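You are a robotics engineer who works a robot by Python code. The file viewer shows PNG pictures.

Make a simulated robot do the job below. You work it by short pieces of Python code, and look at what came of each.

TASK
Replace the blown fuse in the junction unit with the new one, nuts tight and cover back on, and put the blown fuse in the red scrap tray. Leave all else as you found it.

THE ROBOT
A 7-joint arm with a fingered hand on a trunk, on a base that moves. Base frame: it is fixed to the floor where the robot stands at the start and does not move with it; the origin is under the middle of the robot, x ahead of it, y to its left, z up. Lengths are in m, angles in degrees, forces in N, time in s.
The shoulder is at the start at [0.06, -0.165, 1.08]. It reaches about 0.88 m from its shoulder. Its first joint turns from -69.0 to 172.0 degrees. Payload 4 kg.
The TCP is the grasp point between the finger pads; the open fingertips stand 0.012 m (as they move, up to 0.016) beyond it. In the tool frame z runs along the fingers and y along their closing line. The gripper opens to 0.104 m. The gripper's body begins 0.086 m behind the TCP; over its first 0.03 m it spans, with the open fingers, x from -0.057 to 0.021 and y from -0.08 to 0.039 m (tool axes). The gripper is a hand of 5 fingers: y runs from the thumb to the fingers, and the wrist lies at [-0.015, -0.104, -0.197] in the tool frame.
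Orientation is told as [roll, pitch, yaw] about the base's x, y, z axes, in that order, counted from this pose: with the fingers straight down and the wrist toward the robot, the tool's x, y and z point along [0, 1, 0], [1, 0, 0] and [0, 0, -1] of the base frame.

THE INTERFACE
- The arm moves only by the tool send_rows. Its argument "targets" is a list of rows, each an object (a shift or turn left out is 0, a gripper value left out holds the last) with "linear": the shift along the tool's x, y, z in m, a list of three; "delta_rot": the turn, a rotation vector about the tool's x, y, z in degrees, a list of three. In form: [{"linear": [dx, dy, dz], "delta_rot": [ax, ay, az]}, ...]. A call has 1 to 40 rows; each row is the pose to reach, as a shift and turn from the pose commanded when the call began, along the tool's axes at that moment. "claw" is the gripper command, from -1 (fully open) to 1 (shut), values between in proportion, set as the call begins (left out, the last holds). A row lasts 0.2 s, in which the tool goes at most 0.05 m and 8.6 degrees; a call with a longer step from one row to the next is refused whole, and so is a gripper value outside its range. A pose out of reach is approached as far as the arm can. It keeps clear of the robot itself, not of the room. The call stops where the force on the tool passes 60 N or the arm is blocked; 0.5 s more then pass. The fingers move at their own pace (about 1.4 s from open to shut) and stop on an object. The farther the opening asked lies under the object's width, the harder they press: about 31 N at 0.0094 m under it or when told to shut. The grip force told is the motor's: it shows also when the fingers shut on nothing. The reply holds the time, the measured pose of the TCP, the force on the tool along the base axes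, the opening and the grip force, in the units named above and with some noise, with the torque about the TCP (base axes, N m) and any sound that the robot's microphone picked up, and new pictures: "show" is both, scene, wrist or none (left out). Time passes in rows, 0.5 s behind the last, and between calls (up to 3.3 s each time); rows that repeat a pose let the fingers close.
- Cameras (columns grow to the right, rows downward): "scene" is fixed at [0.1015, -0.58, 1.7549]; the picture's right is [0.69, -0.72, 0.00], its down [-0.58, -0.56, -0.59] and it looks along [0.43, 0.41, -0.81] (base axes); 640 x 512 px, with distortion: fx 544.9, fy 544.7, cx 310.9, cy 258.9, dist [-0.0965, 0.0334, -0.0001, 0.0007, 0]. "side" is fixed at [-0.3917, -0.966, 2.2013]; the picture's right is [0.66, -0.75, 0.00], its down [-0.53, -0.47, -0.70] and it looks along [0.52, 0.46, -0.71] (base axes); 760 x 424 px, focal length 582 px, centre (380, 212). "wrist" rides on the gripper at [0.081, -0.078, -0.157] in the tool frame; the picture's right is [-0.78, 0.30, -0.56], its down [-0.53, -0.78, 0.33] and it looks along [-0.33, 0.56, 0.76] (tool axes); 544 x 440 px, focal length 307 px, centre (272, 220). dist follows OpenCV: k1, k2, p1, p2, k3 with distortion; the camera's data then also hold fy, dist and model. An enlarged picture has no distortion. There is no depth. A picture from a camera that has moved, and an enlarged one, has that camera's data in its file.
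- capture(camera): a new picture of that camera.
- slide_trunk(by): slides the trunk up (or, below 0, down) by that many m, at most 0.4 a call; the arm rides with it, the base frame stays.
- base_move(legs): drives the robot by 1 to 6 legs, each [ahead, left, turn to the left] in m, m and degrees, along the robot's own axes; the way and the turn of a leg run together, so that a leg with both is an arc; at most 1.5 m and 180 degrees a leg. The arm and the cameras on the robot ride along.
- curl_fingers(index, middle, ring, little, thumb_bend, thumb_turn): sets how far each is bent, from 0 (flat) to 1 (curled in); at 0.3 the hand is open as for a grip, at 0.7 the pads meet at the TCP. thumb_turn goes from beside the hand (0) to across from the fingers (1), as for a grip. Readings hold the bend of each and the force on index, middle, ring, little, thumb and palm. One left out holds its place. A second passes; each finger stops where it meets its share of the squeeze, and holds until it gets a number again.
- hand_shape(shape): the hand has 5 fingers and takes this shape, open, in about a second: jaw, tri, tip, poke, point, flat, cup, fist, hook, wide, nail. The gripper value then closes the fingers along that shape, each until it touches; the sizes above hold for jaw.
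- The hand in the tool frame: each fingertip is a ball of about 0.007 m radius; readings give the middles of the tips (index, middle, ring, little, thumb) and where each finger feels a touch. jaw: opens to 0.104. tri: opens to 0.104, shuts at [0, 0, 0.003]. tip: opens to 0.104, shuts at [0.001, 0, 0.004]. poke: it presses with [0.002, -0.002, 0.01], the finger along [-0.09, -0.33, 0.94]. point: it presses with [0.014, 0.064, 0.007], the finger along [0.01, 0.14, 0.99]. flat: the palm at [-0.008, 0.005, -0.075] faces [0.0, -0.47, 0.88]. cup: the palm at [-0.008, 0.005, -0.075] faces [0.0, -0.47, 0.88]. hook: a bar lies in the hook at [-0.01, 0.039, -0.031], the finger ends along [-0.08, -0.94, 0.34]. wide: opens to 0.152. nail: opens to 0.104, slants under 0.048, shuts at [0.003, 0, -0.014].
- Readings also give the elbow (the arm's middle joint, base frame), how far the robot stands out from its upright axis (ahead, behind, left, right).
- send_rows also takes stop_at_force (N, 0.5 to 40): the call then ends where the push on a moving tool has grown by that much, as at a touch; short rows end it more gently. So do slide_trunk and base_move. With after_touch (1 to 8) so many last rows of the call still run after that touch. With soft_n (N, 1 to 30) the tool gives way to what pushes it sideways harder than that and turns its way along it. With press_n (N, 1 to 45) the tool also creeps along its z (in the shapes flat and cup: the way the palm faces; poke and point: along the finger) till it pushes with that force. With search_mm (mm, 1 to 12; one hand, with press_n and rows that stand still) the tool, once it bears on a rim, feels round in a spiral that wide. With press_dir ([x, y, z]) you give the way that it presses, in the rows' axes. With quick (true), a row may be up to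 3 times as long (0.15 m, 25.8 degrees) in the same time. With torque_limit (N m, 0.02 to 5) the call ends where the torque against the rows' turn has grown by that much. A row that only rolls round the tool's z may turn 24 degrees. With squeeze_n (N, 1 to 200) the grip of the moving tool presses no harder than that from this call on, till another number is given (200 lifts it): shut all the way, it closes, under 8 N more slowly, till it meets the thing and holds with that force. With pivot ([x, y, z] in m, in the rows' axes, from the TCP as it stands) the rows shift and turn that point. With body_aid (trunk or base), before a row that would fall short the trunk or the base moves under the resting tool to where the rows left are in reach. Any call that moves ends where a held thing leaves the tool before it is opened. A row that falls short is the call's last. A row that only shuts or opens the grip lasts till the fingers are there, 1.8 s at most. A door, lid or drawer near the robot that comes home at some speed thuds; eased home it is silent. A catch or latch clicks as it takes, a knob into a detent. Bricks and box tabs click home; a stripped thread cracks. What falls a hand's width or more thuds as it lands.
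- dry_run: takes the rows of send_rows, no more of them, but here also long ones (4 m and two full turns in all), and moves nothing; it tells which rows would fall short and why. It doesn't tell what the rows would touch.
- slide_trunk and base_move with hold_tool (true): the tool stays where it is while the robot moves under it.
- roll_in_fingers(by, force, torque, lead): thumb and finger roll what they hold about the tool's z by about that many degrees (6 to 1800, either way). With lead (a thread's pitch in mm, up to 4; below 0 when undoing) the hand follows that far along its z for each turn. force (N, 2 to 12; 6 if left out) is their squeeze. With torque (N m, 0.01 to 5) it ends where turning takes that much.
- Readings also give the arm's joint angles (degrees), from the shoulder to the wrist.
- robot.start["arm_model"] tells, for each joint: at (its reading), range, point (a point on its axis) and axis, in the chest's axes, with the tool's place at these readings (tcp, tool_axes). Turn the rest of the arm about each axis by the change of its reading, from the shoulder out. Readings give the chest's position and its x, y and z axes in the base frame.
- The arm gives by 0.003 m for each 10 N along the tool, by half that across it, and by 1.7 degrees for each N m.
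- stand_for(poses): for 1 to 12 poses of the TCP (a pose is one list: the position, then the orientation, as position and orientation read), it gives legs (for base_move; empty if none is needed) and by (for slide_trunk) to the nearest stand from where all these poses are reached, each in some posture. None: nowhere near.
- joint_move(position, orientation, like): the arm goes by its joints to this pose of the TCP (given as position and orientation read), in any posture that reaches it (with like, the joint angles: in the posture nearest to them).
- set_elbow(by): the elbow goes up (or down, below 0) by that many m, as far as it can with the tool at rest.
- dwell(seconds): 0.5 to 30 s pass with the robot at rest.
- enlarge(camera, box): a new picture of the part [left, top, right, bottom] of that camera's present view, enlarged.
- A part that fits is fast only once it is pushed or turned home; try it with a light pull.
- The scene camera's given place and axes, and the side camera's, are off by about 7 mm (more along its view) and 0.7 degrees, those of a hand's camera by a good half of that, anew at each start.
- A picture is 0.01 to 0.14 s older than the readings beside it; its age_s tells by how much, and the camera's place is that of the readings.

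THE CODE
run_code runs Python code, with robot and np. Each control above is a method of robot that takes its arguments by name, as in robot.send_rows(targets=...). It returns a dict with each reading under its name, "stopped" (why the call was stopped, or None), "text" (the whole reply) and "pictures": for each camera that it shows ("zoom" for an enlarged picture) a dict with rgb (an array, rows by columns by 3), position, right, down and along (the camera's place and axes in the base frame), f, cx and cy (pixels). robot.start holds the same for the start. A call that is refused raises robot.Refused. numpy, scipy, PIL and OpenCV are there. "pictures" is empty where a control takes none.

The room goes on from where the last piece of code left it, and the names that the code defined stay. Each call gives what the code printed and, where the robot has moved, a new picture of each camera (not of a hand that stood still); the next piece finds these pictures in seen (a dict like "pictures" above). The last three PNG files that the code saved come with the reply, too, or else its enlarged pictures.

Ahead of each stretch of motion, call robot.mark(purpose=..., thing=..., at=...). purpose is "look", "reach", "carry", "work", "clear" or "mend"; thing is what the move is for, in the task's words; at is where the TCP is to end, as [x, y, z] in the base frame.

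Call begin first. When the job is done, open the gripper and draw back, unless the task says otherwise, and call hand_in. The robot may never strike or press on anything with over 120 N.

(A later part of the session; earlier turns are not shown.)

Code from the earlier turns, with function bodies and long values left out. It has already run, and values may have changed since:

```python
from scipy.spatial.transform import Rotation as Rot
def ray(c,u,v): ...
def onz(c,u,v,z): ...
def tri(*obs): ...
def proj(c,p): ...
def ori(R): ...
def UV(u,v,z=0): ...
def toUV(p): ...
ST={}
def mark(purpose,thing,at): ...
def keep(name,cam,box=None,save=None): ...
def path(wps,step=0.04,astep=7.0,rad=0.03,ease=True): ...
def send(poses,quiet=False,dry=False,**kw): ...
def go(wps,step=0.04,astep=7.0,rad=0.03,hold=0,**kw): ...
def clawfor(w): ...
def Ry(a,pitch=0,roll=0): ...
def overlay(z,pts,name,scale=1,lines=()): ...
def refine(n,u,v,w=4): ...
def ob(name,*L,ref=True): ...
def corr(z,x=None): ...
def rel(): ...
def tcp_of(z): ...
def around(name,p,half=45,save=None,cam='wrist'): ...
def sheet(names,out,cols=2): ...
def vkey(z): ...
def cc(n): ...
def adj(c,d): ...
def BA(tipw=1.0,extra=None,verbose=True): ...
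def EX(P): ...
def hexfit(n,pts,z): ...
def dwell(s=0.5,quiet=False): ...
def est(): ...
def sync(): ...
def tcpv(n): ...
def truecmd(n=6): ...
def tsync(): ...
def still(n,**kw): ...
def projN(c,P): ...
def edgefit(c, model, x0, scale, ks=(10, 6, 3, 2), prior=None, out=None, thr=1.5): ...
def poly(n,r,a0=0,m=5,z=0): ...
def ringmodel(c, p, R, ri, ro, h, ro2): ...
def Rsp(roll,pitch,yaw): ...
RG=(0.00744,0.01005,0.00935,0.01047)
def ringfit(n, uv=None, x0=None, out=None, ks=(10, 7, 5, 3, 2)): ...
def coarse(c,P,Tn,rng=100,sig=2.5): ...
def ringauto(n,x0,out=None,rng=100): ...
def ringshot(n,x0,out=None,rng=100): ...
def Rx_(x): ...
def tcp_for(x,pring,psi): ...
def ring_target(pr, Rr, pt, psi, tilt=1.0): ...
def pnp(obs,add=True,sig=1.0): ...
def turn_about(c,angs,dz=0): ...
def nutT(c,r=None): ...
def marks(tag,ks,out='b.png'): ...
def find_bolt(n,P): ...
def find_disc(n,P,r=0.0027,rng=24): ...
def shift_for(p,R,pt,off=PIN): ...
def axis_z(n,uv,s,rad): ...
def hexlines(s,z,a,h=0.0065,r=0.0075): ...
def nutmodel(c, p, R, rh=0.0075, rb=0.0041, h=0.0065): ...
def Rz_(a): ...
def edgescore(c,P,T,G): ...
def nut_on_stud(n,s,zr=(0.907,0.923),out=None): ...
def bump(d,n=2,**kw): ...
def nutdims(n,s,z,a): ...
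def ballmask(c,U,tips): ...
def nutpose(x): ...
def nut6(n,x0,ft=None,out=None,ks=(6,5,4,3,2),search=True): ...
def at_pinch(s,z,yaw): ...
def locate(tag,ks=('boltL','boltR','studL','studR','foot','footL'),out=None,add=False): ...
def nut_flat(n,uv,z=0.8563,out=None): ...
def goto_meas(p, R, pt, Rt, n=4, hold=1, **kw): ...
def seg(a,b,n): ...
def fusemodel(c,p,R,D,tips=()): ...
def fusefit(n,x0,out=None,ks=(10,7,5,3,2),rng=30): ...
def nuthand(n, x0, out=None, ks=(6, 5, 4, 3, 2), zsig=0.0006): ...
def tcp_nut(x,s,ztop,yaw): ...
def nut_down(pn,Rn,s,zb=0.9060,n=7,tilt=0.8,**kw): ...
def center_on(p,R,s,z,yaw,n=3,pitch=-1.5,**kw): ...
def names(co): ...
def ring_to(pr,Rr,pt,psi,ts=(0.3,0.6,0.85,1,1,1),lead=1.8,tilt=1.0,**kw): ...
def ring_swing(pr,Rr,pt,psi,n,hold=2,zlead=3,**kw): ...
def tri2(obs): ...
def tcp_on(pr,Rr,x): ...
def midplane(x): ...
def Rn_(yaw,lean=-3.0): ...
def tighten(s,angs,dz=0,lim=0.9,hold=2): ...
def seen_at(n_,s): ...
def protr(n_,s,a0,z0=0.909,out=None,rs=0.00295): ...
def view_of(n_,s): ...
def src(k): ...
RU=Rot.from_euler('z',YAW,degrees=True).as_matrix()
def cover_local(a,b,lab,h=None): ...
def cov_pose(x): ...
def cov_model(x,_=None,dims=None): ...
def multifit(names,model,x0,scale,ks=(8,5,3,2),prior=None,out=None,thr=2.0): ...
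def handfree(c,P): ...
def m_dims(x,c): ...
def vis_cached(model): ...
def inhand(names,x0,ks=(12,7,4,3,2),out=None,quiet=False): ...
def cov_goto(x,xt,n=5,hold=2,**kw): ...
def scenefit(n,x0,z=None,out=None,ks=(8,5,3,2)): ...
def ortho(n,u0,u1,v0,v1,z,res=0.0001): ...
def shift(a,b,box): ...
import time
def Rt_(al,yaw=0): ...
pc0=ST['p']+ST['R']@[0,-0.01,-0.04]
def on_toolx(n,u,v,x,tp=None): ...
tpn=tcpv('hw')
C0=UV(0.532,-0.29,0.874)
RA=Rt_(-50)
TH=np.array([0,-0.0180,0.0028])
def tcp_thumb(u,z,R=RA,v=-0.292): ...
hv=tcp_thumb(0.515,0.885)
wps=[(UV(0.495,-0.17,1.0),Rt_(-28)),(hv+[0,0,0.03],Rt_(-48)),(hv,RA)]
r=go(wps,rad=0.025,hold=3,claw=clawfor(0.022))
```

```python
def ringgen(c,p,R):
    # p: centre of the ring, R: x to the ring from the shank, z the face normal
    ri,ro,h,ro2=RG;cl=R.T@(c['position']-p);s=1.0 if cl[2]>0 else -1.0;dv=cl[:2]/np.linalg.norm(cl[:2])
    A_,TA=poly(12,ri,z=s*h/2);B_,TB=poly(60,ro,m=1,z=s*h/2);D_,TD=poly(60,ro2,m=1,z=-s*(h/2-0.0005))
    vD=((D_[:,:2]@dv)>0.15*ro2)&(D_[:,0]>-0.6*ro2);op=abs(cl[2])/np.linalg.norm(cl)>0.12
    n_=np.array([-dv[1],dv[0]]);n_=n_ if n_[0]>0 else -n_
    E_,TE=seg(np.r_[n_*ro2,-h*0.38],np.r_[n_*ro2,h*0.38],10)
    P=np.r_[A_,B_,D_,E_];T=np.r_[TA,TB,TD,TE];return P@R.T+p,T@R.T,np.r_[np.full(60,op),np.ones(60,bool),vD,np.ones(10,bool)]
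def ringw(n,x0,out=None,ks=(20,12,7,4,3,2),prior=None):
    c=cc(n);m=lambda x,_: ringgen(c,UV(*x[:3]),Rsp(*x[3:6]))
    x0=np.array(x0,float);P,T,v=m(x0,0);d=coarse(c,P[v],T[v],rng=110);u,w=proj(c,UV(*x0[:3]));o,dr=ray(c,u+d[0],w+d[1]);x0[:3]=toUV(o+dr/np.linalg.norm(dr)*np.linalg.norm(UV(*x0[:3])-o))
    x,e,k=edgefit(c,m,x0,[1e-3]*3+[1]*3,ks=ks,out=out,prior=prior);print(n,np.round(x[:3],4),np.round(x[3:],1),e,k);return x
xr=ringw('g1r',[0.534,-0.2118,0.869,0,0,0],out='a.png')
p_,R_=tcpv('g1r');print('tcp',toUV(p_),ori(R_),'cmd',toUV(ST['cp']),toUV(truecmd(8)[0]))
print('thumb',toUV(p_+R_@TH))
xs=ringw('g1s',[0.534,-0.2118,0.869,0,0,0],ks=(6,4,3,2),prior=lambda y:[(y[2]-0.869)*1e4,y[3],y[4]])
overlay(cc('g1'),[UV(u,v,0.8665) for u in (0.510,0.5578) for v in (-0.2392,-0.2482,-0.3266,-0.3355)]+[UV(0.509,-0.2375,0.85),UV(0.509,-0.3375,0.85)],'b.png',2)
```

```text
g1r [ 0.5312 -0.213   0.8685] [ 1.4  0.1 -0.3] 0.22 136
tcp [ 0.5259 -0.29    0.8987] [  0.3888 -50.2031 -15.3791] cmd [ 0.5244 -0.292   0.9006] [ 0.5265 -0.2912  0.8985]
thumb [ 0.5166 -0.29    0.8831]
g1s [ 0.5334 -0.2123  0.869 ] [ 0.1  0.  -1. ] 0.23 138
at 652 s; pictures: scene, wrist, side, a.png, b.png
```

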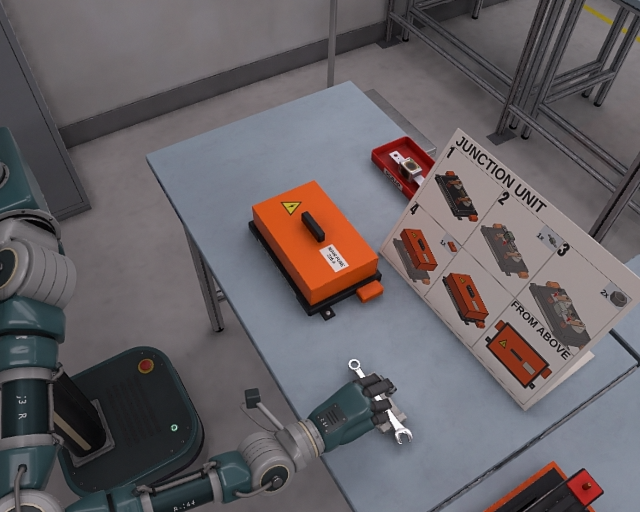

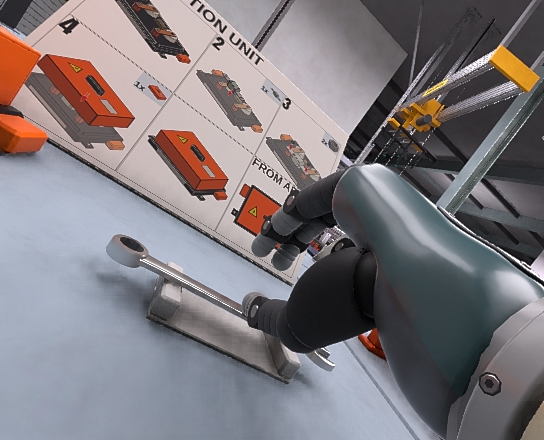

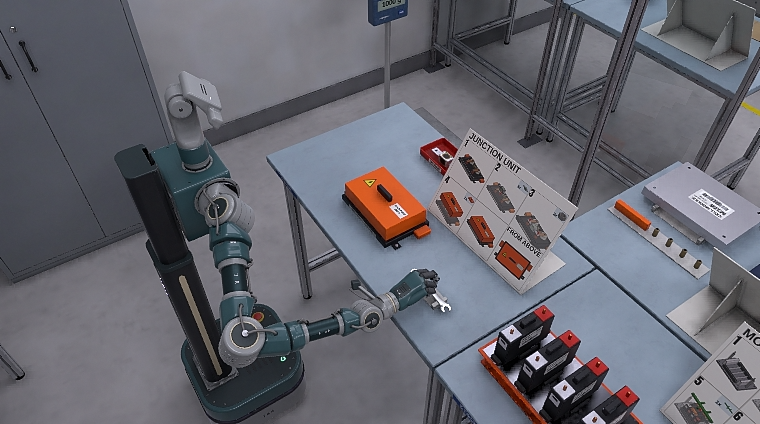

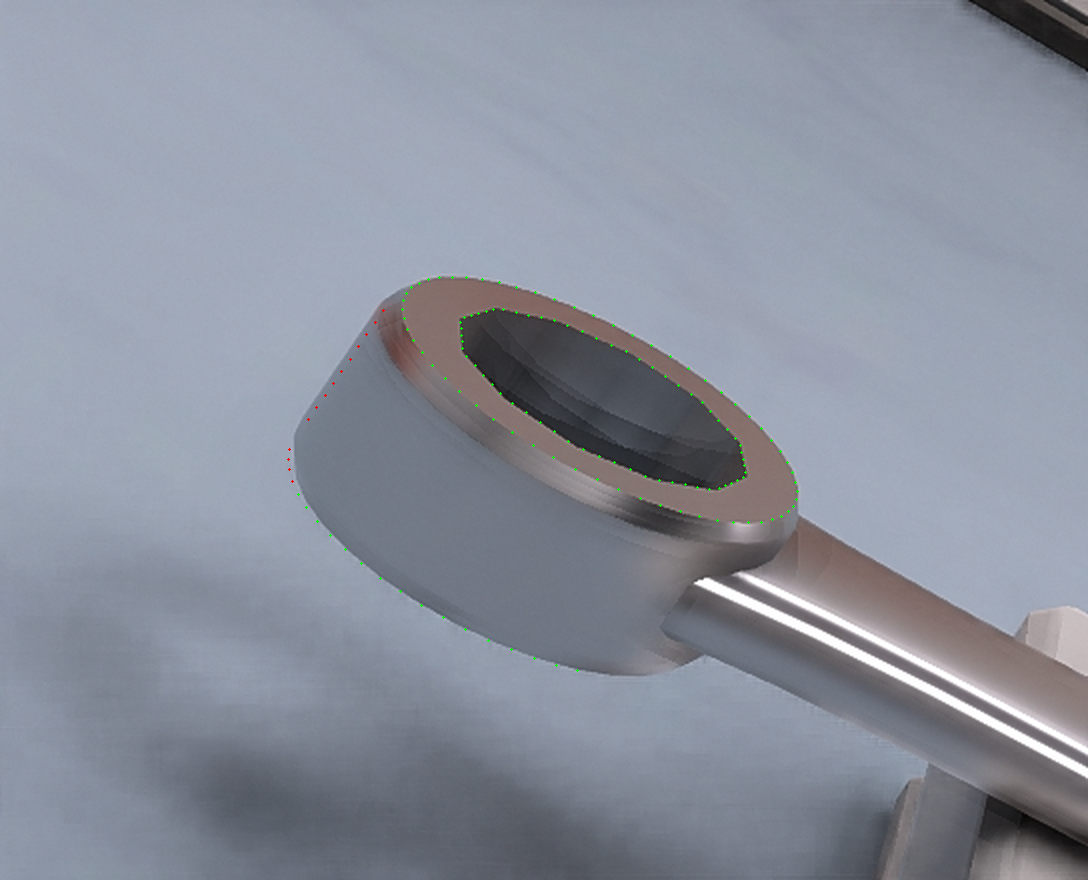

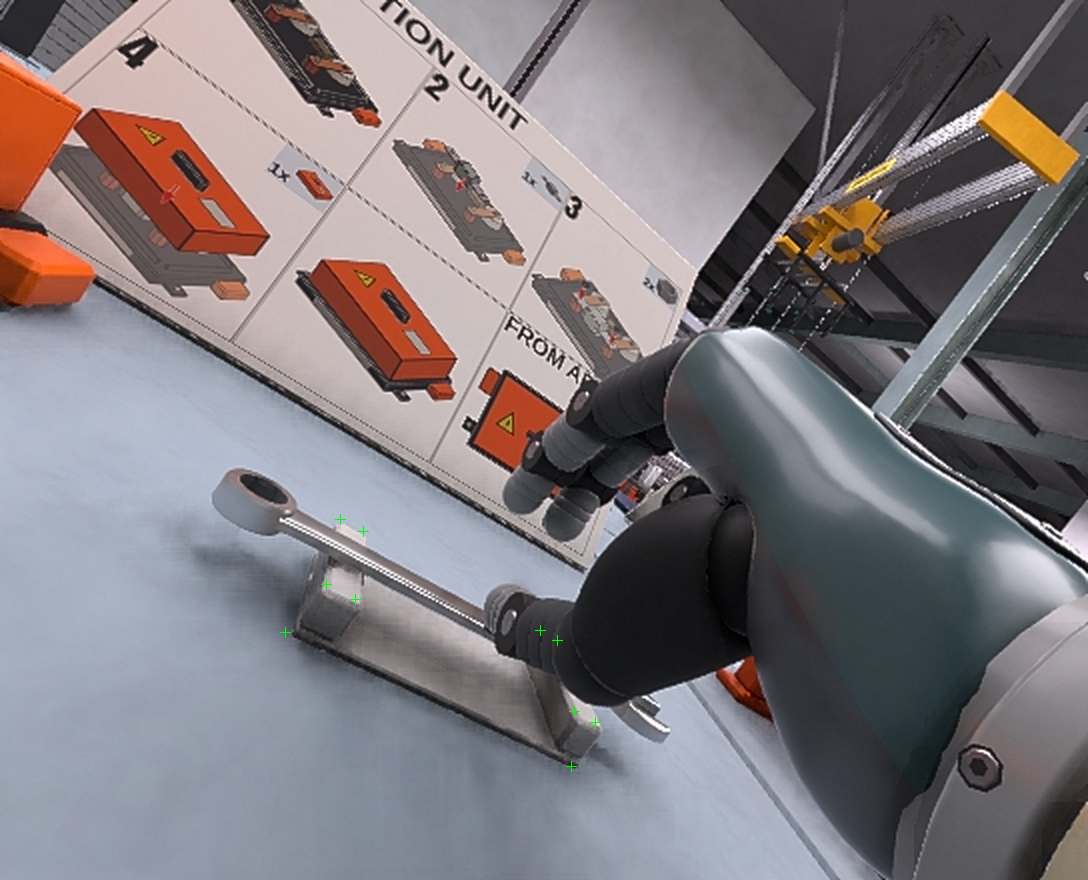

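```python
tsync();p0=ST['cp'].copy();Rc_=ST['cR'].copy()
d=UV(-0.003,-0.0012,0)
ps=[(p0+d*a+[0,0,-z],Rc_) for a,z in ((0.6,0.004),(1,0.009),(1,0.014),(1,0.018),(1,0.0205),(1,0.0225),(1,0.0245))]
r=send(ps,stop_at_force=1.8)
print(r['fingertips'])
keep('g2','wrist');around('g2r',UV(0.534,-0.2118,0.869),46);keep('g2m','wrist',[170,200,330,330],'b.png')
xr=ringw('g2r',xr,out='a.png');p_,R_=tcpv('g2r');print('tcp',toUV(p_),'thumb',toUV(p_+R_@TH),'cmd',toUV(truecmd(8)[0]))
```

```text
t 654.2 p [ 0.4249 -0.4187  0.8768] uv [ 0.5213 -0.2899  0.8768] o [0.6, -50.2, -15.3] F [-0.2, 0.2, 2.2] T [0.04, 0.02, 0.01] w 0.0213 ff 0.1 stop stopped in row 7: the force on the tool changed by as much as was asked; the commanded pose now lies on the row's line, as far along as the tool got
    finger forces: [0.0, 0.0, 0.0, 0.0, 2.2, 0.0] | touch: [-, -, -, -, [0.0033, -0.0202, 0.0118]] | joint angles: [121.0, 118.3, -138.2, 102.5, 41.8, 15.1, 28.2] | joints allow a turn about the tool's z of: [30.0, -260.0] | stopped in row 7: the force on the tool changed by as much as was asked; the commanded pose now lies on the row's line, as far along as the tool got
[[0.009, 0.0181, 0.0035], [-0.0086, 0.0181, 0.0044], [-0.0252, -0.0069, -0.0545], [-0.0367, -0.008, -0.0617], [-0.0006, -0.0175, 0.0026]]
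g2r [ 0.531  -0.2122  0.8686] [ 1.5  0.  -0.3] 0.08 138
tcp [ 0.5205 -0.2911  0.8764] thumb [ 0.5112 -0.2911  0.8608] cmd [ 0.5235 -0.2921  0.8759]
at 654 s; pictures: scene, wrist, side, b.png, a.png
```

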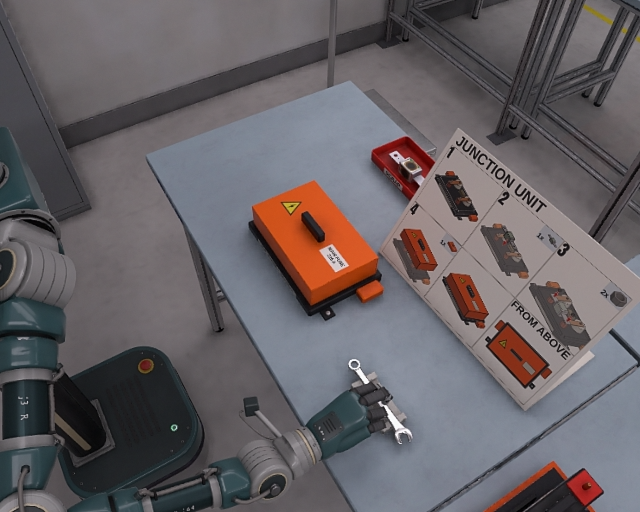

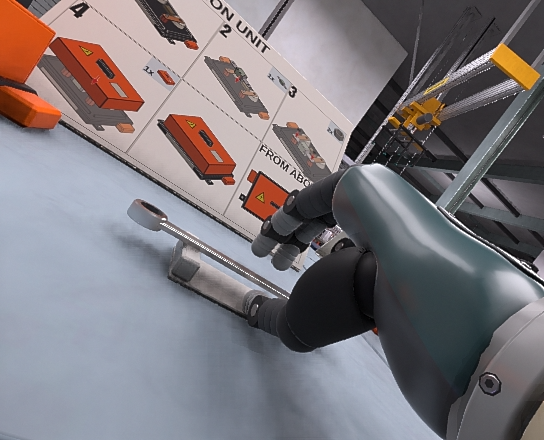

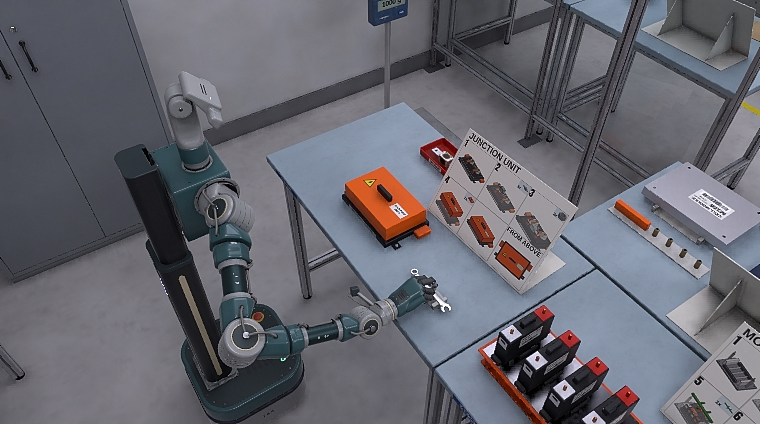

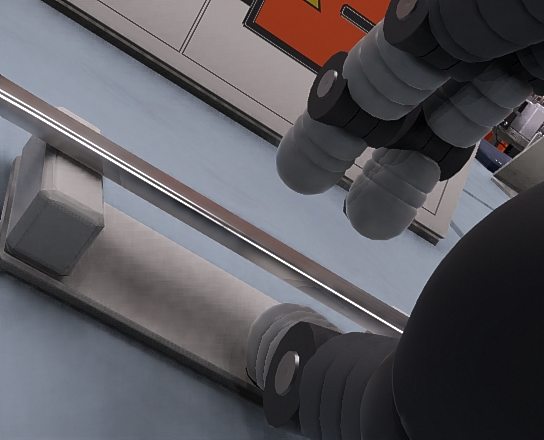

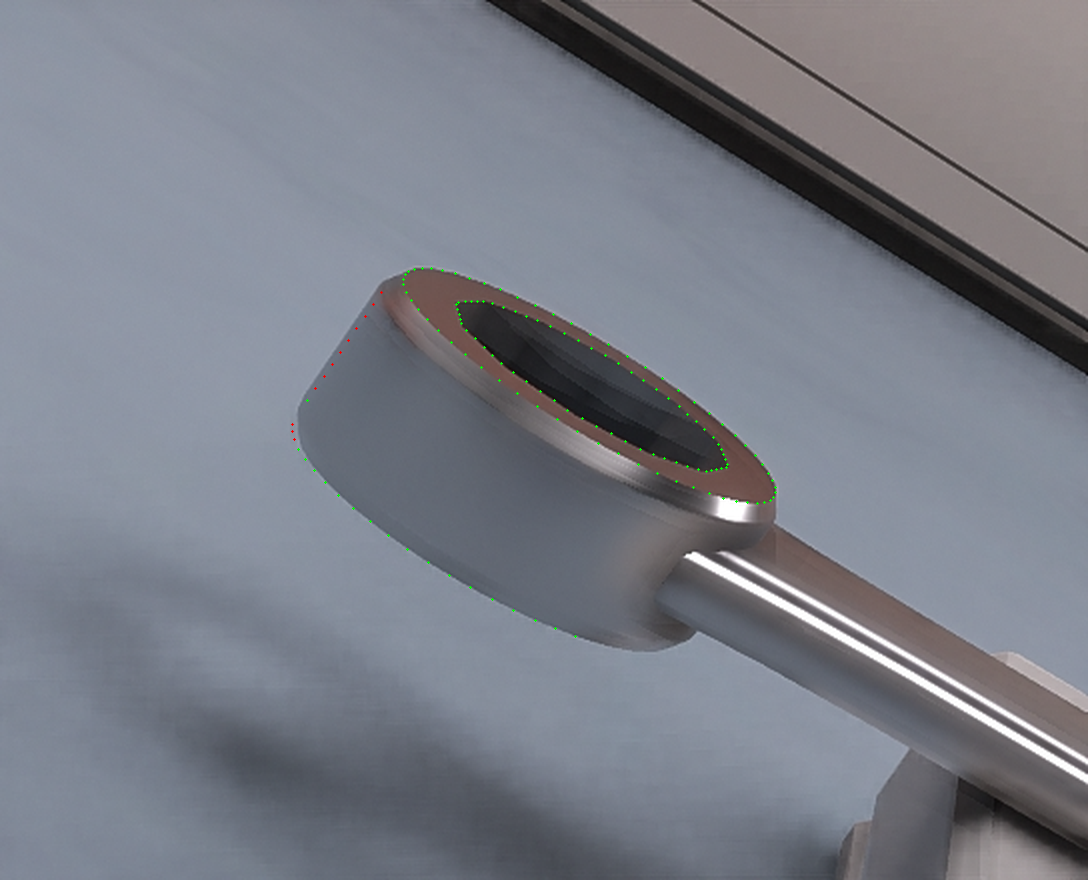

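```python
tsync();p0=ST['cp'].copy();Rc_=ST['cR'].copy()
dy=-Rc_[:,1]*0.0028
ps=[(p0+dy*a+UV(du,0,0.0011),Rc_) for a,du in ((0.2,0.001),(0.8,0.004),(1,0.007),(1,0.0095),(1,0.0105),(1,0.0105))]
r=send(ps,claw=clawfor(0.016),stop_at_force=3.0)
print(r['fingertips'])
keep('g3','wrist');around('g3r',UV(0.534,-0.2118,0.869),46);keep('g3m','wrist',[190,215,320,320],'b.png')
xr=ringw('g3r',xr,out='a.png');p_,R_=tcpv('g3r');ft=np.array(r['fingertips']);print('tcp',toUV(p_),'thumb',toUV(p_+R_@ft[4]),'index',toUV(p_+R_@ft[0]),'cmd',toUV(truecmd(8)[0]))
keep('g3s','scene',[300,335,440,447],'c.png')
```

```text
t 656.3 p [ 0.4344 -0.4228  0.8754] uv [ 0.5316 -0.2913  0.8754] o [0.6, -50.2, -15.3] F [-0.9, 0.4, 0.6] T [0.04, 0.01, 0.0] w 0.015 ff 0.0 stop None
    finger forces: [0.1, 0.0, 0.0, 0.1, 1.2, 0.1] | touch: [-, -, -, -, [0.0027, -0.017, 0.0108]] | joint angles: [123.7, 117.3, -140.3, 101.4, 42.5, 14.4, 27.4] | joints allow a turn about the tool's z of: [30.0, -260.0]
[[0.0086, 0.0151, 0.0035], [-0.009, 0.0149, 0.0042], [-0.0244, -0.0073, -0.0562], [-0.0367, -0.008, -0.0617], [0.0004, -0.0165, 0.0032]]
g3r [ 0.5346 -0.2113  0.8688] [ 2.   0.  -0.9] 0.08 137
tcp [ 0.5316 -0.2905  0.8756] thumb [ 0.5235 -0.29    0.8608] index [ 0.5439 -0.2818  0.885 ] cmd [ 0.5325 -0.292   0.8752]
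at 656 s; pictures: scene, wrist, side, b.png, a.png, c.png
```

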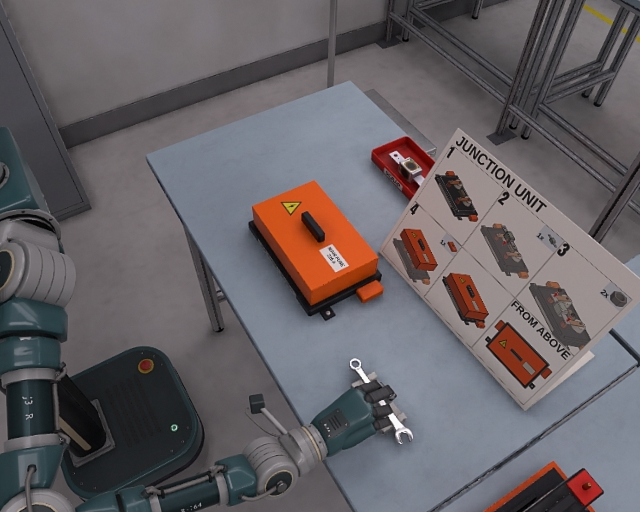

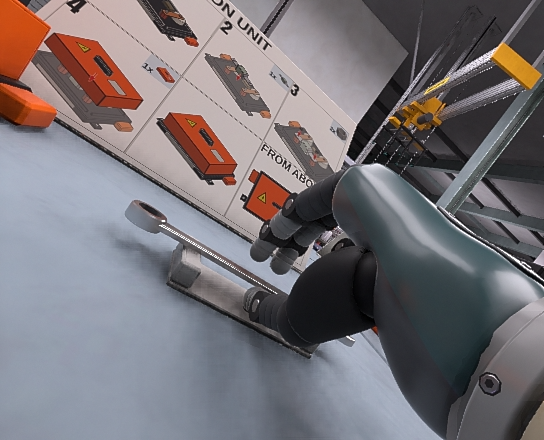

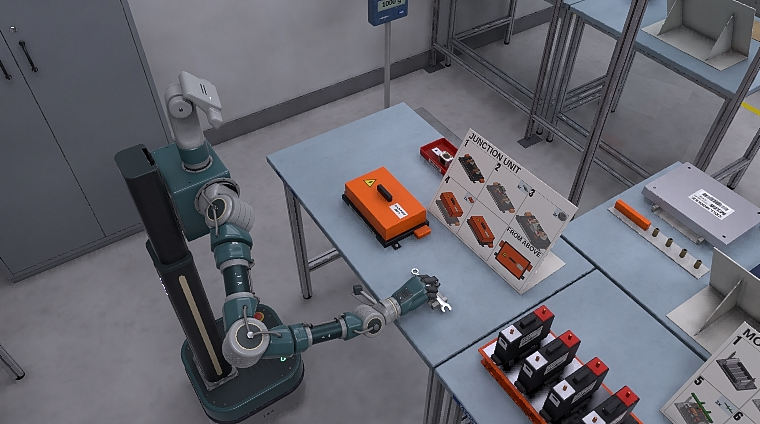

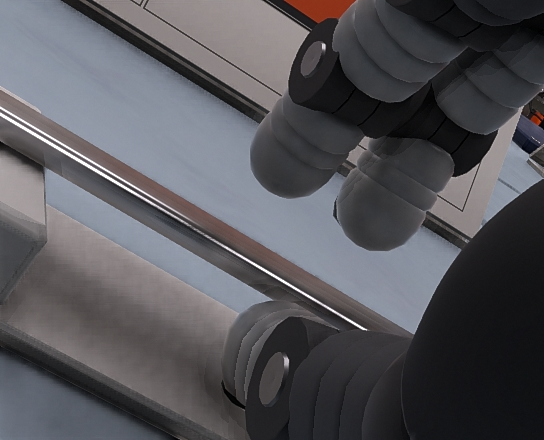

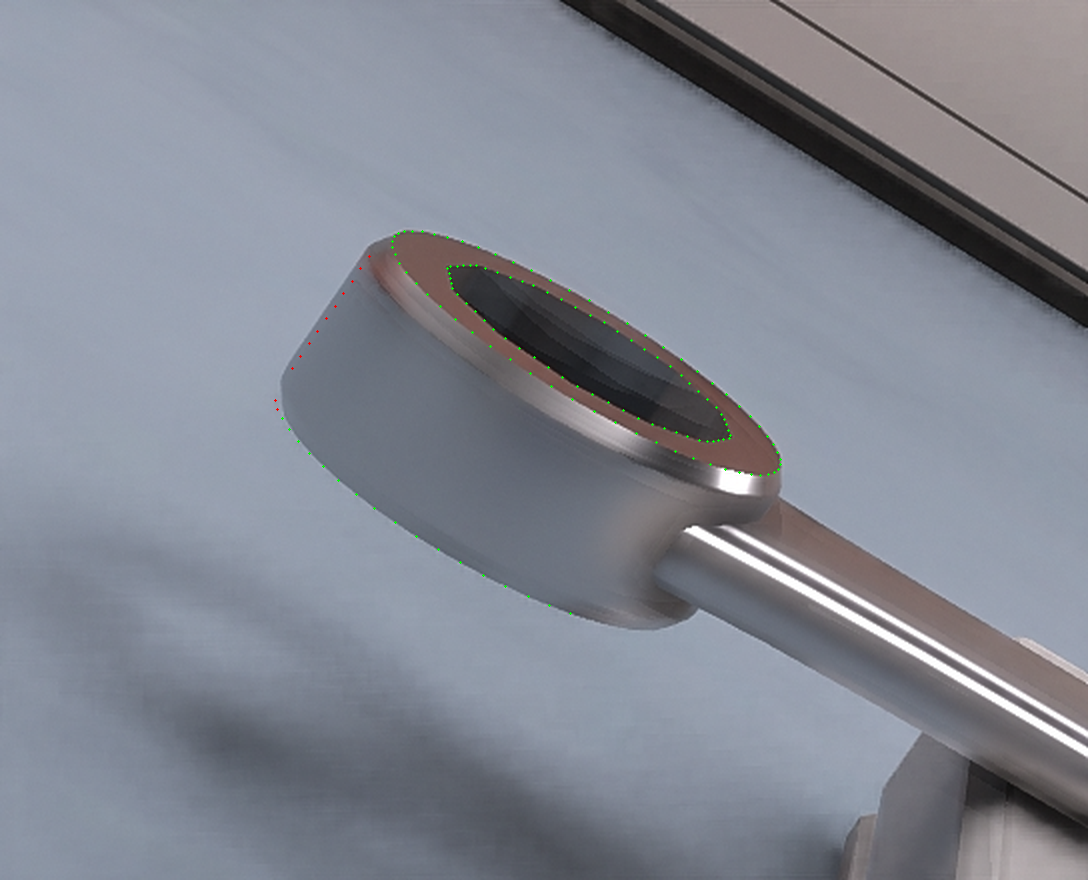

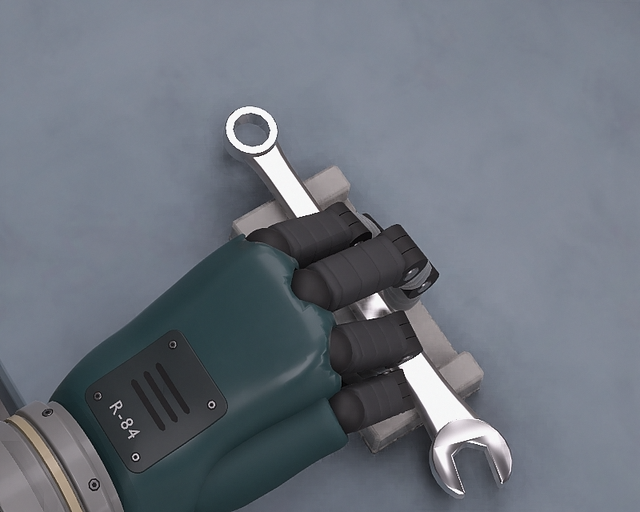

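```python
tsync()
r=still(4,claw=1.0,squeeze_n=7)
print(r['fingertips'])
keep('g4','wrist');around('g4r',UV(0.536,-0.2118,0.871),46,'a.png');keep('g4m','wrist',[190,215,320,320],'b.png');keep('g4s','scene',[300,335,440,447],'c.png')
```

```text
t 658.9 p [ 0.4347 -0.4227  0.875 ] uv [ 0.5319 -0.2912  0.875 ] o [0.6, -50.3, -15.4] F [-0.4, 0.6, 1.4] T [0.02, -0.02, 0.0] w 0.0 ff 6.8 stop None
    mean force: [-0.53, -0.12, 0.59] | finger forces: [3.9, 2.9, 0.0, 0.0, 6.1, 0.0] | touch: [[0.0089, 0.0026, 0.0062], [-0.0073, 0.003, 0.008], -, -, [0.0001, -0.0021, 0.0051]] | joint angles: [124.0, 117.3, -140.6, 101.3, 42.6, 14.5, 27.3] | joints allow a turn about the tool's z of: [30.0, -260.0]
[[0.0098, 0.0072, 0.0033], [-0.0077, 0.0079, 0.0026], [-0.0253, -0.0051, -0.0655], [-0.0367, -0.0055, -0.0698], [-0.0001, -0.0065, 0.0029]]
at 659 s; pictures: scene, wrist, side, a.png, b.png, c.png
```

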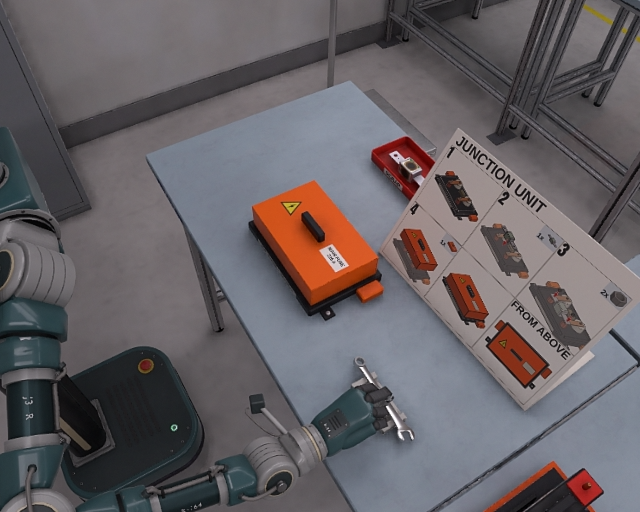

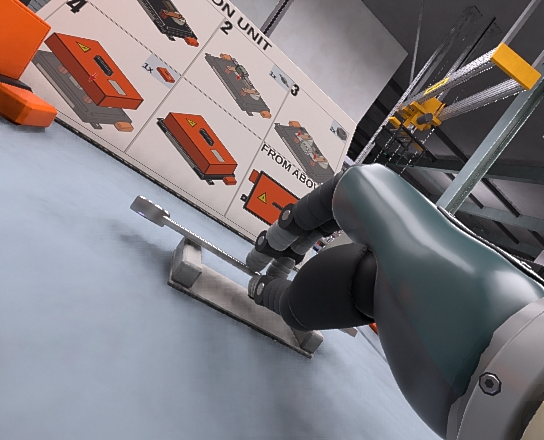

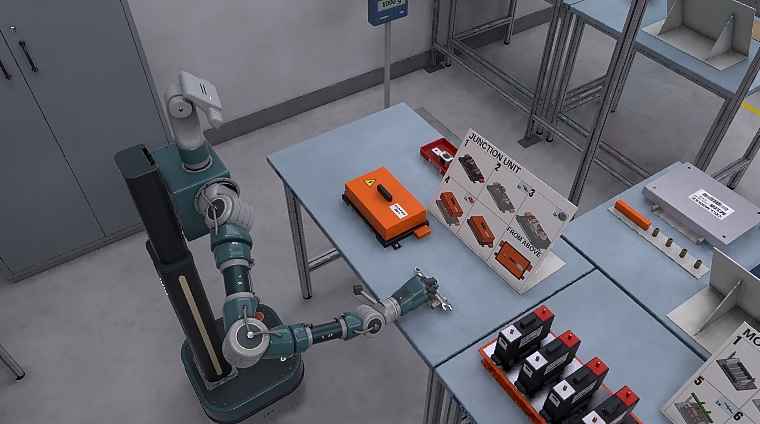

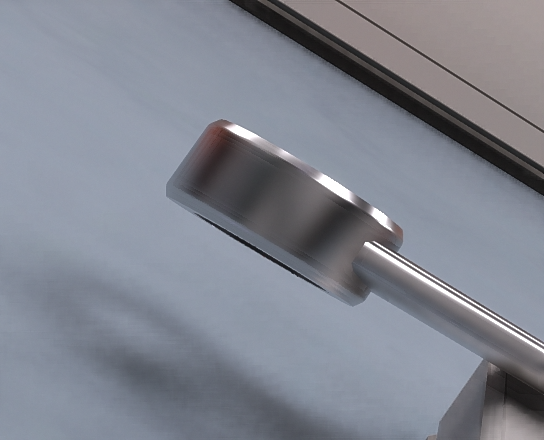

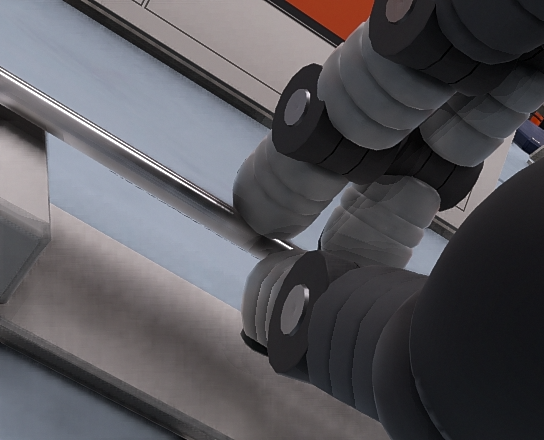

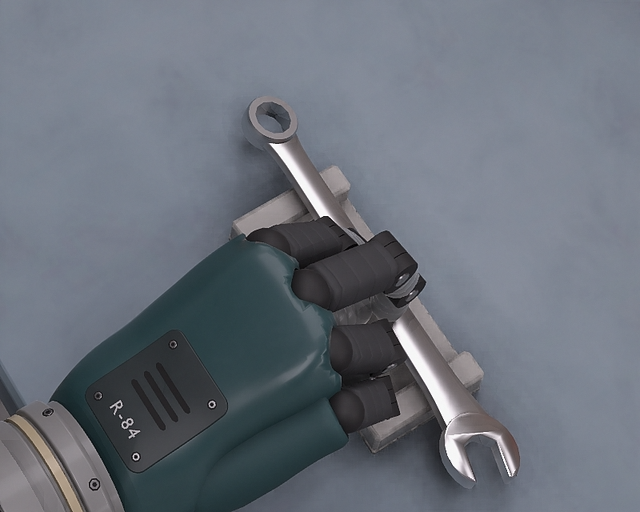

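```python
def ring2(ns,x0,out=None,ks=(10,7,4,3,2)):
    m=lambda x,c: ringgen(c,UV(*x[:3]),Rsp(*x[3:6]))
    x,e,k=multifit(ns,m,x0,[1e-3]*3+[1]*3,ks=ks,out=out);print(ns,np.round(x[:3],4),np.round(x[3:],1),e,k);return x
around('g4sr',UV(0.543,-0.2118,0.871),26,cam='scene')
o=tri((cc('g4r'),285,213),(cc('g4s'),270,122));print(toUV(o[0]),o[1])
for rl in (15,25): xr=ring2(['g4r','g4sr'],np.r_[toUV(o[0]),rl,0,-2],out='a.png',ks=(14,10,7,4,3,2))
p_,R_=tcpv('g4r');pr_,Rr_=UV(*xr[:3]),Rsp(*xr[3:])
s_=(pr_-p_)@Rr_[:,0];cen=pr_-Rr_[:,0]*s_;print('shank at grip',toUV(cen),'in tool',R_.T@(cen-p_),'width axis',RU.T@Rr_[:,1])
print('jaw',toUV(onz(cc('g4s'),481,455,0.871)),'before',toUV(onz(cc('g3s'),471,463,0.871)))
print([toUV(p_+R_@np.array(f)) for f in ST['r']['fingertips']])
```

```text
[ 0.5447 -0.2122  0.8702] [0.0002, 0.0002]
['g4r', 'g4sr'] [ 0.5441 -0.2125  0.8702] [16.1  0.5 -3.2] 0.32 220
['g4r', 'g4sr'] [ 0.5441 -0.2125  0.8702] [16.1  0.5 -3.1] 0.33 220
shank at grip [ 0.5398 -0.292   0.8709] in tool [-0.0006  0.0016  0.0093] width axis [-0.9591  0.055   0.2777]
jaw [ 0.5376 -0.3622  0.871 ] before [ 0.5327 -0.3627  0.871 ]
[array([ 0.5387, -0.2817,  0.8791]), array([ 0.5387, -0.2992,  0.8799]), array([ 0.4781, -0.3174,  0.9134]), array([ 0.4746, -0.3288,  0.9158]), array([ 0.5297, -0.2916,  0.8687])]
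at 659 s; pictures: a.png
```

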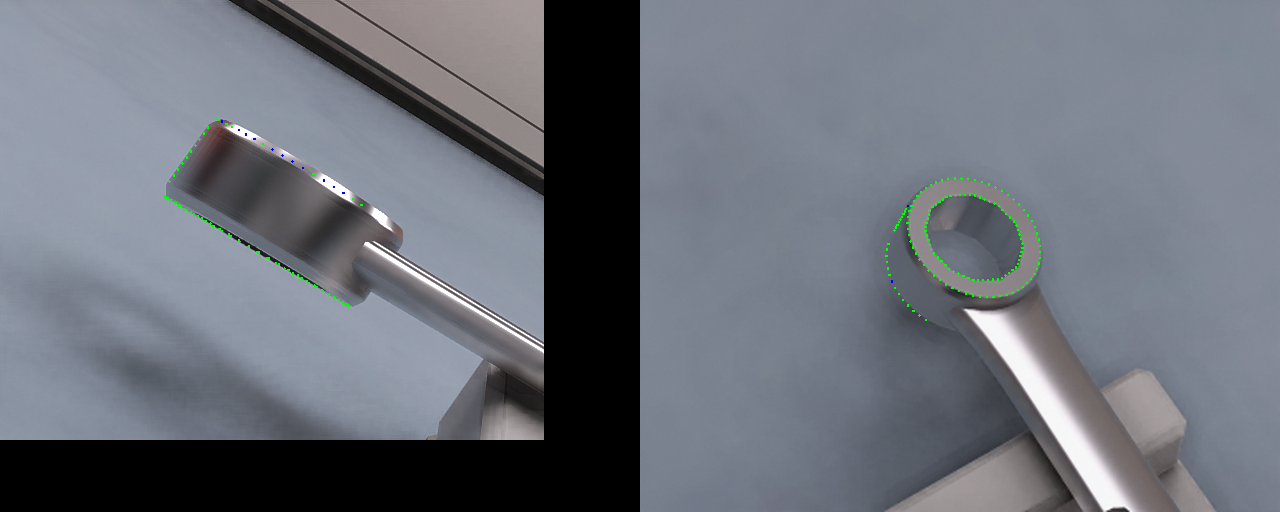

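```python
tsync();p0=ST['cp'].copy();Rc_=ST['cR'].copy()
Fw=cen-Rr_[:,1]*0.0043;print('far edge',toUV(Fw))
Ft=R_.T@(Fw-p_);F0=p0+Rc_@Ft
vax=RU[:,1]
def page(F0,Rc_,Ft,ang,du,dz,yaw,n,ease=True):
    ts=np.arange(1,n+1)/n;ts=(ts-np.sin(2*np.pi*ts)/(2*np.pi)*0.5) if ease else ts;ps=[]
    for t in ts:
        Ri=Rot.from_euler('z',yaw*t,degrees=True).as_matrix()@Rot.from_rotvec(vax*np.radians(ang*t)).as_matrix()@Rc_
        ps.append((F0+UV(du*t,0,dz*min(1,3*t))-Ri@Ft,Ri))
    return ps
ps=page(F0,Rc_,Ft,50,-0.015,0.0005,2.5,11)
for q,Rq in ps: print(toUV(q),np.round(ori(Rq),1))
send(ps,dry=True)
r=send(ps+[ps[-1]],stop_at_force=7)
print(r['fingertips'])
keep('g5','wrist');keep('g5r','wrist',[105,175,197,250],'a.png');keep('g5m','wrist',[190,215,320,320],'b.png');keep('g5s','scene',[300,335,440,447],'c.png')
```

```text
far edge [ 0.5439 -0.2923  0.8697]
[ 0.5319 -0.2923  0.8751] [  0.8 -47.3 -16.2]
[ 0.5313 -0.2923  0.8758] [  0.8 -44.2 -16. ]
[ 0.5306 -0.2923  0.8768] [  0.7 -40.  -15.8]
[ 0.5297 -0.2924  0.878 ] [  0.6 -34.5 -15.4]
[ 0.5289 -0.2924  0.8791] [  0.5 -28.1 -15.1]
[ 0.5281 -0.2924  0.8801] [  0.4 -21.3 -14.7]
[ 0.5275 -0.2925  0.881 ] [  0.4 -14.8 -14.3]
[ 0.527  -0.2924  0.8815] [  0.3  -9.4 -14.1]
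[ 0.5267 -0.2924  0.8819] [  0.3  -5.1 -13.8]
[ 0.5264 -0.2924  0.8821] [  0.2  -2.1 -13.7]
[ 0.5263 -0.2924  0.8823] [  0.2   0.3 -13.6]
11 rows every row is in reach
fingertips at the last pose, as now bent (base frame): [[0.438, -0.415, 0.879], [0.434, -0.431, 0.88], [0.419, -0.445, 0.948], [0.415, -0.457, 0.953], [0.422, -0.42, 0.88]]
t 662.2 p [ 0.4298 -0.421   0.8832] uv [ 0.5267 -0.2908  0.8832] o [0.0, 0.3, -12.7] F [0.4, 0.7, 0.3] T [0.03, -0.02, -0.03] w 0.0 ff 6.9 stop None
    finger forces: [0.0, 0.0, 0.0, 0.0, 0.1, 0.0] | joint angles: [-20.6, 130.8, -31.6, 95.7, 21.3, 17.1, 101.4] | joints allow a turn about the tool's z of: [200.0, -110.0]
[[0.0075, 0.0051, 0.0042], [-0.009, 0.0055, 0.003], [-0.0248, -0.0043, -0.0645], [-0.0372, -0.0049, -0.0713], [0.0, -0.0032, 0.0018]]
at 662 s; pictures: scene, wrist, side, a.png, b.png, c.png
```

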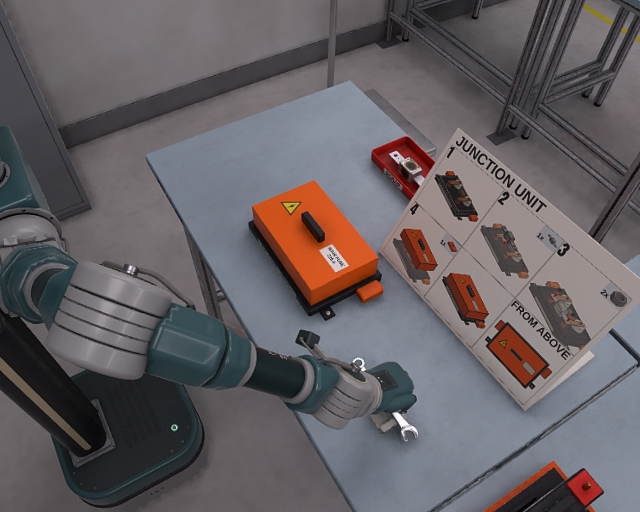

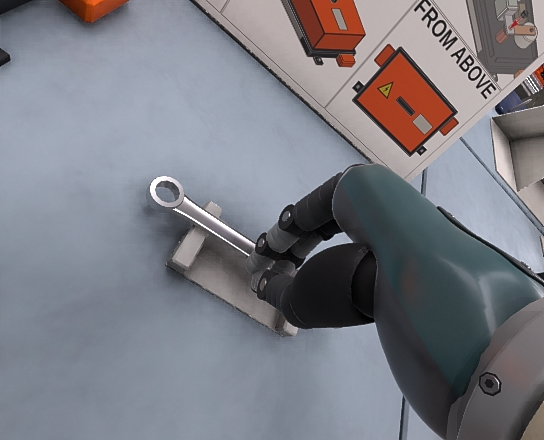

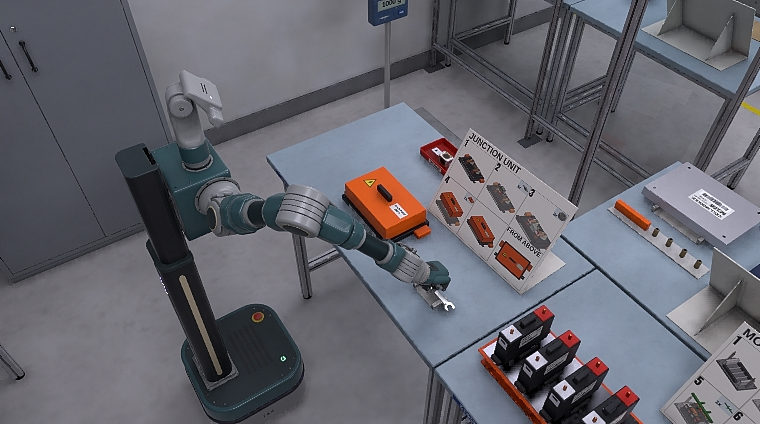

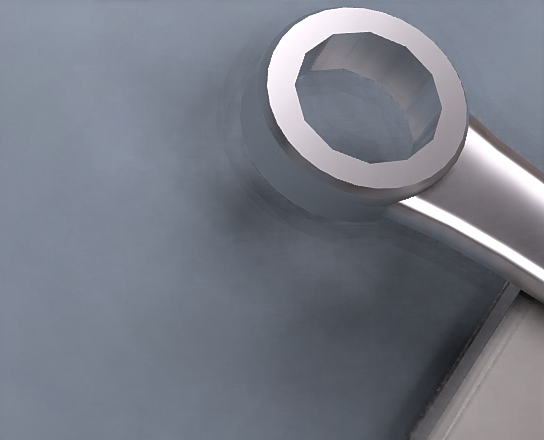

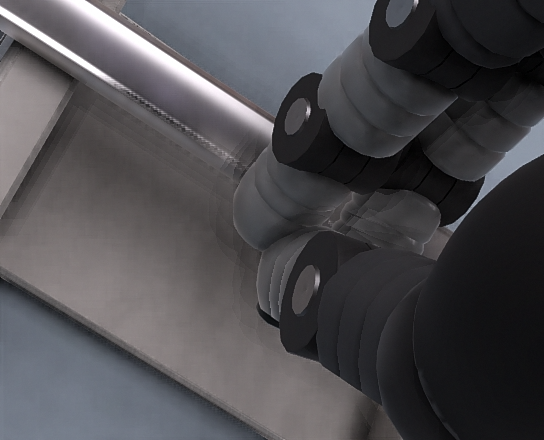

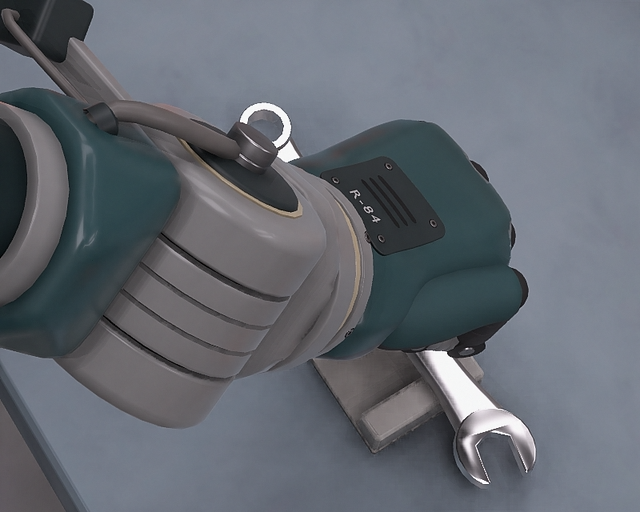

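```python
around('g6r',UV(0.542,-0.2118,0.869),46)
xr=ringw('g6r',[0.542,-0.2118,0.869,0,0,1],out='a.png')
print('jaw',toUV(onz(cc('g5s'),497,452,0.871)))
def sim2d(pathf,mu,mub,ez,ex,shape,gam=70,z0=9.6,T=1.6,dt=5e-5):
    # lifter pushes toward +x; mm, s; mass 1
    a,b,r=shape.T;N=len(mu);g=9810.;I=5.6**2;Rb=7.0
    x=np.zeros(N);z=b+r;th=np.zeros(N);vx=np.zeros(N);vz=np.zeros(N);om=np.zeros(N)
    k=g/0.03;c=2*np.sqrt(k)*0.6;S=np.zeros((5,N));ax=np.array([-np.sin(np.radians(gam)),np.cos(np.radians(gam))])
    bz0=-13.5+z0+ez;hh=np.clip((r-bz0)/(Rb+r),-1,0.99);bx0=-a-(Rb+r)*np.sqrt(1-hh**2)+ex
    cs=[(1,1),(1,-1),(-1,1),(-1,-1)];pb=None
    for it in range(int((T+0.35)/dt)):
        t=min(it*dt/T,1);dx,dz=pathf(t);bx=bx0-1.5+dx;bz=bz0+dz
        bv=(0,0) if pb is None else ((bx-pb[0])/dt,(bz-pb[1])/dt);pb=(bx,bz)
        Fx=np.zeros(N);Fz=np.full(N,-g);M=np.zeros(N);co,si=np.cos(th),np.sin(th)
        def add(j,px,pz,nx,nz,pen,m_,ux,uz):
            rx,rz=px-x,pz-z;wx=vx-om*rz-ux;wz=vz+om*rx-uz;vn=wx*nx+wz*nz;vt=-wx*nz+wz*nx
            fn=np.where(pen>0,np.maximum(k*pen-c*vn,0),0);S[j]=np.clip(S[j]+vt*dt,-m_*fn/k,m_*fn/k);ft=np.clip(-k*S[j]-0.3*c*vt,-m_*fn,m_*fn)
            fx=fn*nx-ft*nz;fz=fn*nz+ft*nx;Fx[:]+=fx;Fz[:]+=fz;M[:]+=rx*fz-rz*fx
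        for j,(sa,sb) in enumerate(cs):
            px=x+sa*a*co-sb*b*si;pz=z+sa*a*si+sb*b*co;add(j,px,pz-r,0*x,1+0*x,r-pz,mub,0,0)
        qx,qz=bx,bz
        for _ in range(2):
            lx=np.clip((qx-x)*co+(qz-z)*si,-a,a);lz=np.clip(-(qx-x)*si+(qz-z)*co,-b,b);px=x+lx*co-lz*si;pz=z+lx*si+lz*co
            s=np.clip((px-bx)*ax[0]+(pz-bz)*ax[1],0,16);qx=bx+s*ax[0];qz=bz+s*ax[1]
        d=np.hypot(px-qx,pz-qz)+1e-9;nx,nz=(px-qx)/d,(pz-qz)/d;add(4,px-r*nx,pz-r*nz,nx,nz,Rb+r-d,mu,*bv)
        vx+=Fx*dt;vz+=Fz*dt;om+=M/I*dt;x+=vx*dt;z+=vz*dt;th+=om*dt
    return -np.degrees(th),x
import itertools
shapes=[(4.0,0.01,2.25),(5.2,1.2,1.05),(6.0,2.0,0.25)]
PATHS={'A':[(0,0),(3,0),(5,4),(9,8.5),(14,11.5),(20,13.5),(24,15)],'B':[(0,0),(3,0),(7,4),(12,8),(18,11),(24,13),(27,14)],'C':[(0,0),(3,0),(4,4),(7,8),(11,10.5),(17,12),(21,13)],'D':[(0,0),(3,0),(8,5),(13,10),(18,13),(23,14.5),(27,15.5)]}
combo=list(itertools.product(range(len(PATHS)),range(3),(0.6,1.0),(0.25,0.5,1.0),(-0.0,1.5)))
cb=np.array(combo);PP=np.array(list(PATHS.values()),float)[cb[:,0].astype(int)]
def pathf(t):
    s=min(t*6,5.9999);i=int(s);q=PP[:,i]*(1-(s-i))+PP[:,i+1]*(s-i);return q[:,0],q[:,1]
t0=time.time();th,xx=sim2d(pathf,cb[:,2],cb[:,3],cb[:,4],0*cb[:,4],np.array(shapes)[cb[:,1].astype(int)],z0=8.8,T=1.0,dt=1e-4);print(time.time()-t0)
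for i,nm in enumerate(PATHS):
    for s_ in range(3):
        m=(cb[:,0]==i)&(cb[:,1]==s_);print(nm,'shape',s_,' '.join('%4d/%2d'%(a,b) for a,b in zip(th[m],xx[m])))
```

```text
g6r [ 0.5414 -0.2122  0.8696] [ 0.8 -0.1  1. ] 0.25 144
jaw [ 0.5433 -0.3642  0.871 ]
14.836310148239136
A shape 0  180/20    0/15  180/20  180/18  180/20  180/17  179/20  180/20  180/20  180/18  192/23  180/17
A shape 1  180/21    0/16  179/21  179/20  180/20  179/19  180/21  180/21  180/21  179/20  180/21  180/19
A shape 2    0/21    0/16  180/21    0/16  180/21  180/20  179/22    0/16  180/21  180/21  180/21  180/20
B shape 0  180/25    0/21  180/25  180/21  180/25  180/21  180/25  180/24  180/25  180/21  189/26  180/21
B shape 1  180/25    0/21  180/25  179/23  180/25  180/21  180/25  180/25  179/25  179/23  180/25  180/22
B shape 2    0/25    0/22  180/25    0/22  180/25  180/22  179/27    0/22  171/24  180/24  179/25  180/23
C shape 0  180/20    0/17  180/20  180/17  180/20  180/17  180/20  180/19  180/20  180/17  192/21  180/17
C shape 1    0/20    0/17  179/20  179/19  180/20  179/18  145/19    0/17  172/19  179/19  178/18  180/18
C shape 2    0/20    0/17  180/20    0/17  180/20  180/19  130/18    0/17  134/18  180/20  176/18  180/19
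D shape 0  179/22    0/16  179/22  180/20  180/22  180/19  179/22  180/22  180/22  180/20  180/22  180/20
D shape 1  180/23    0/16  179/23  179/22  179/22  180/21  180/23  180/23  180/23  179/22  180/23  179/21
D shape 2    0/23    0/16  180/23    0/16  179/22  180/22  179/24    0/16  180/23  180/23  180/23  180/22
at 662 s; pictures: a.png
```

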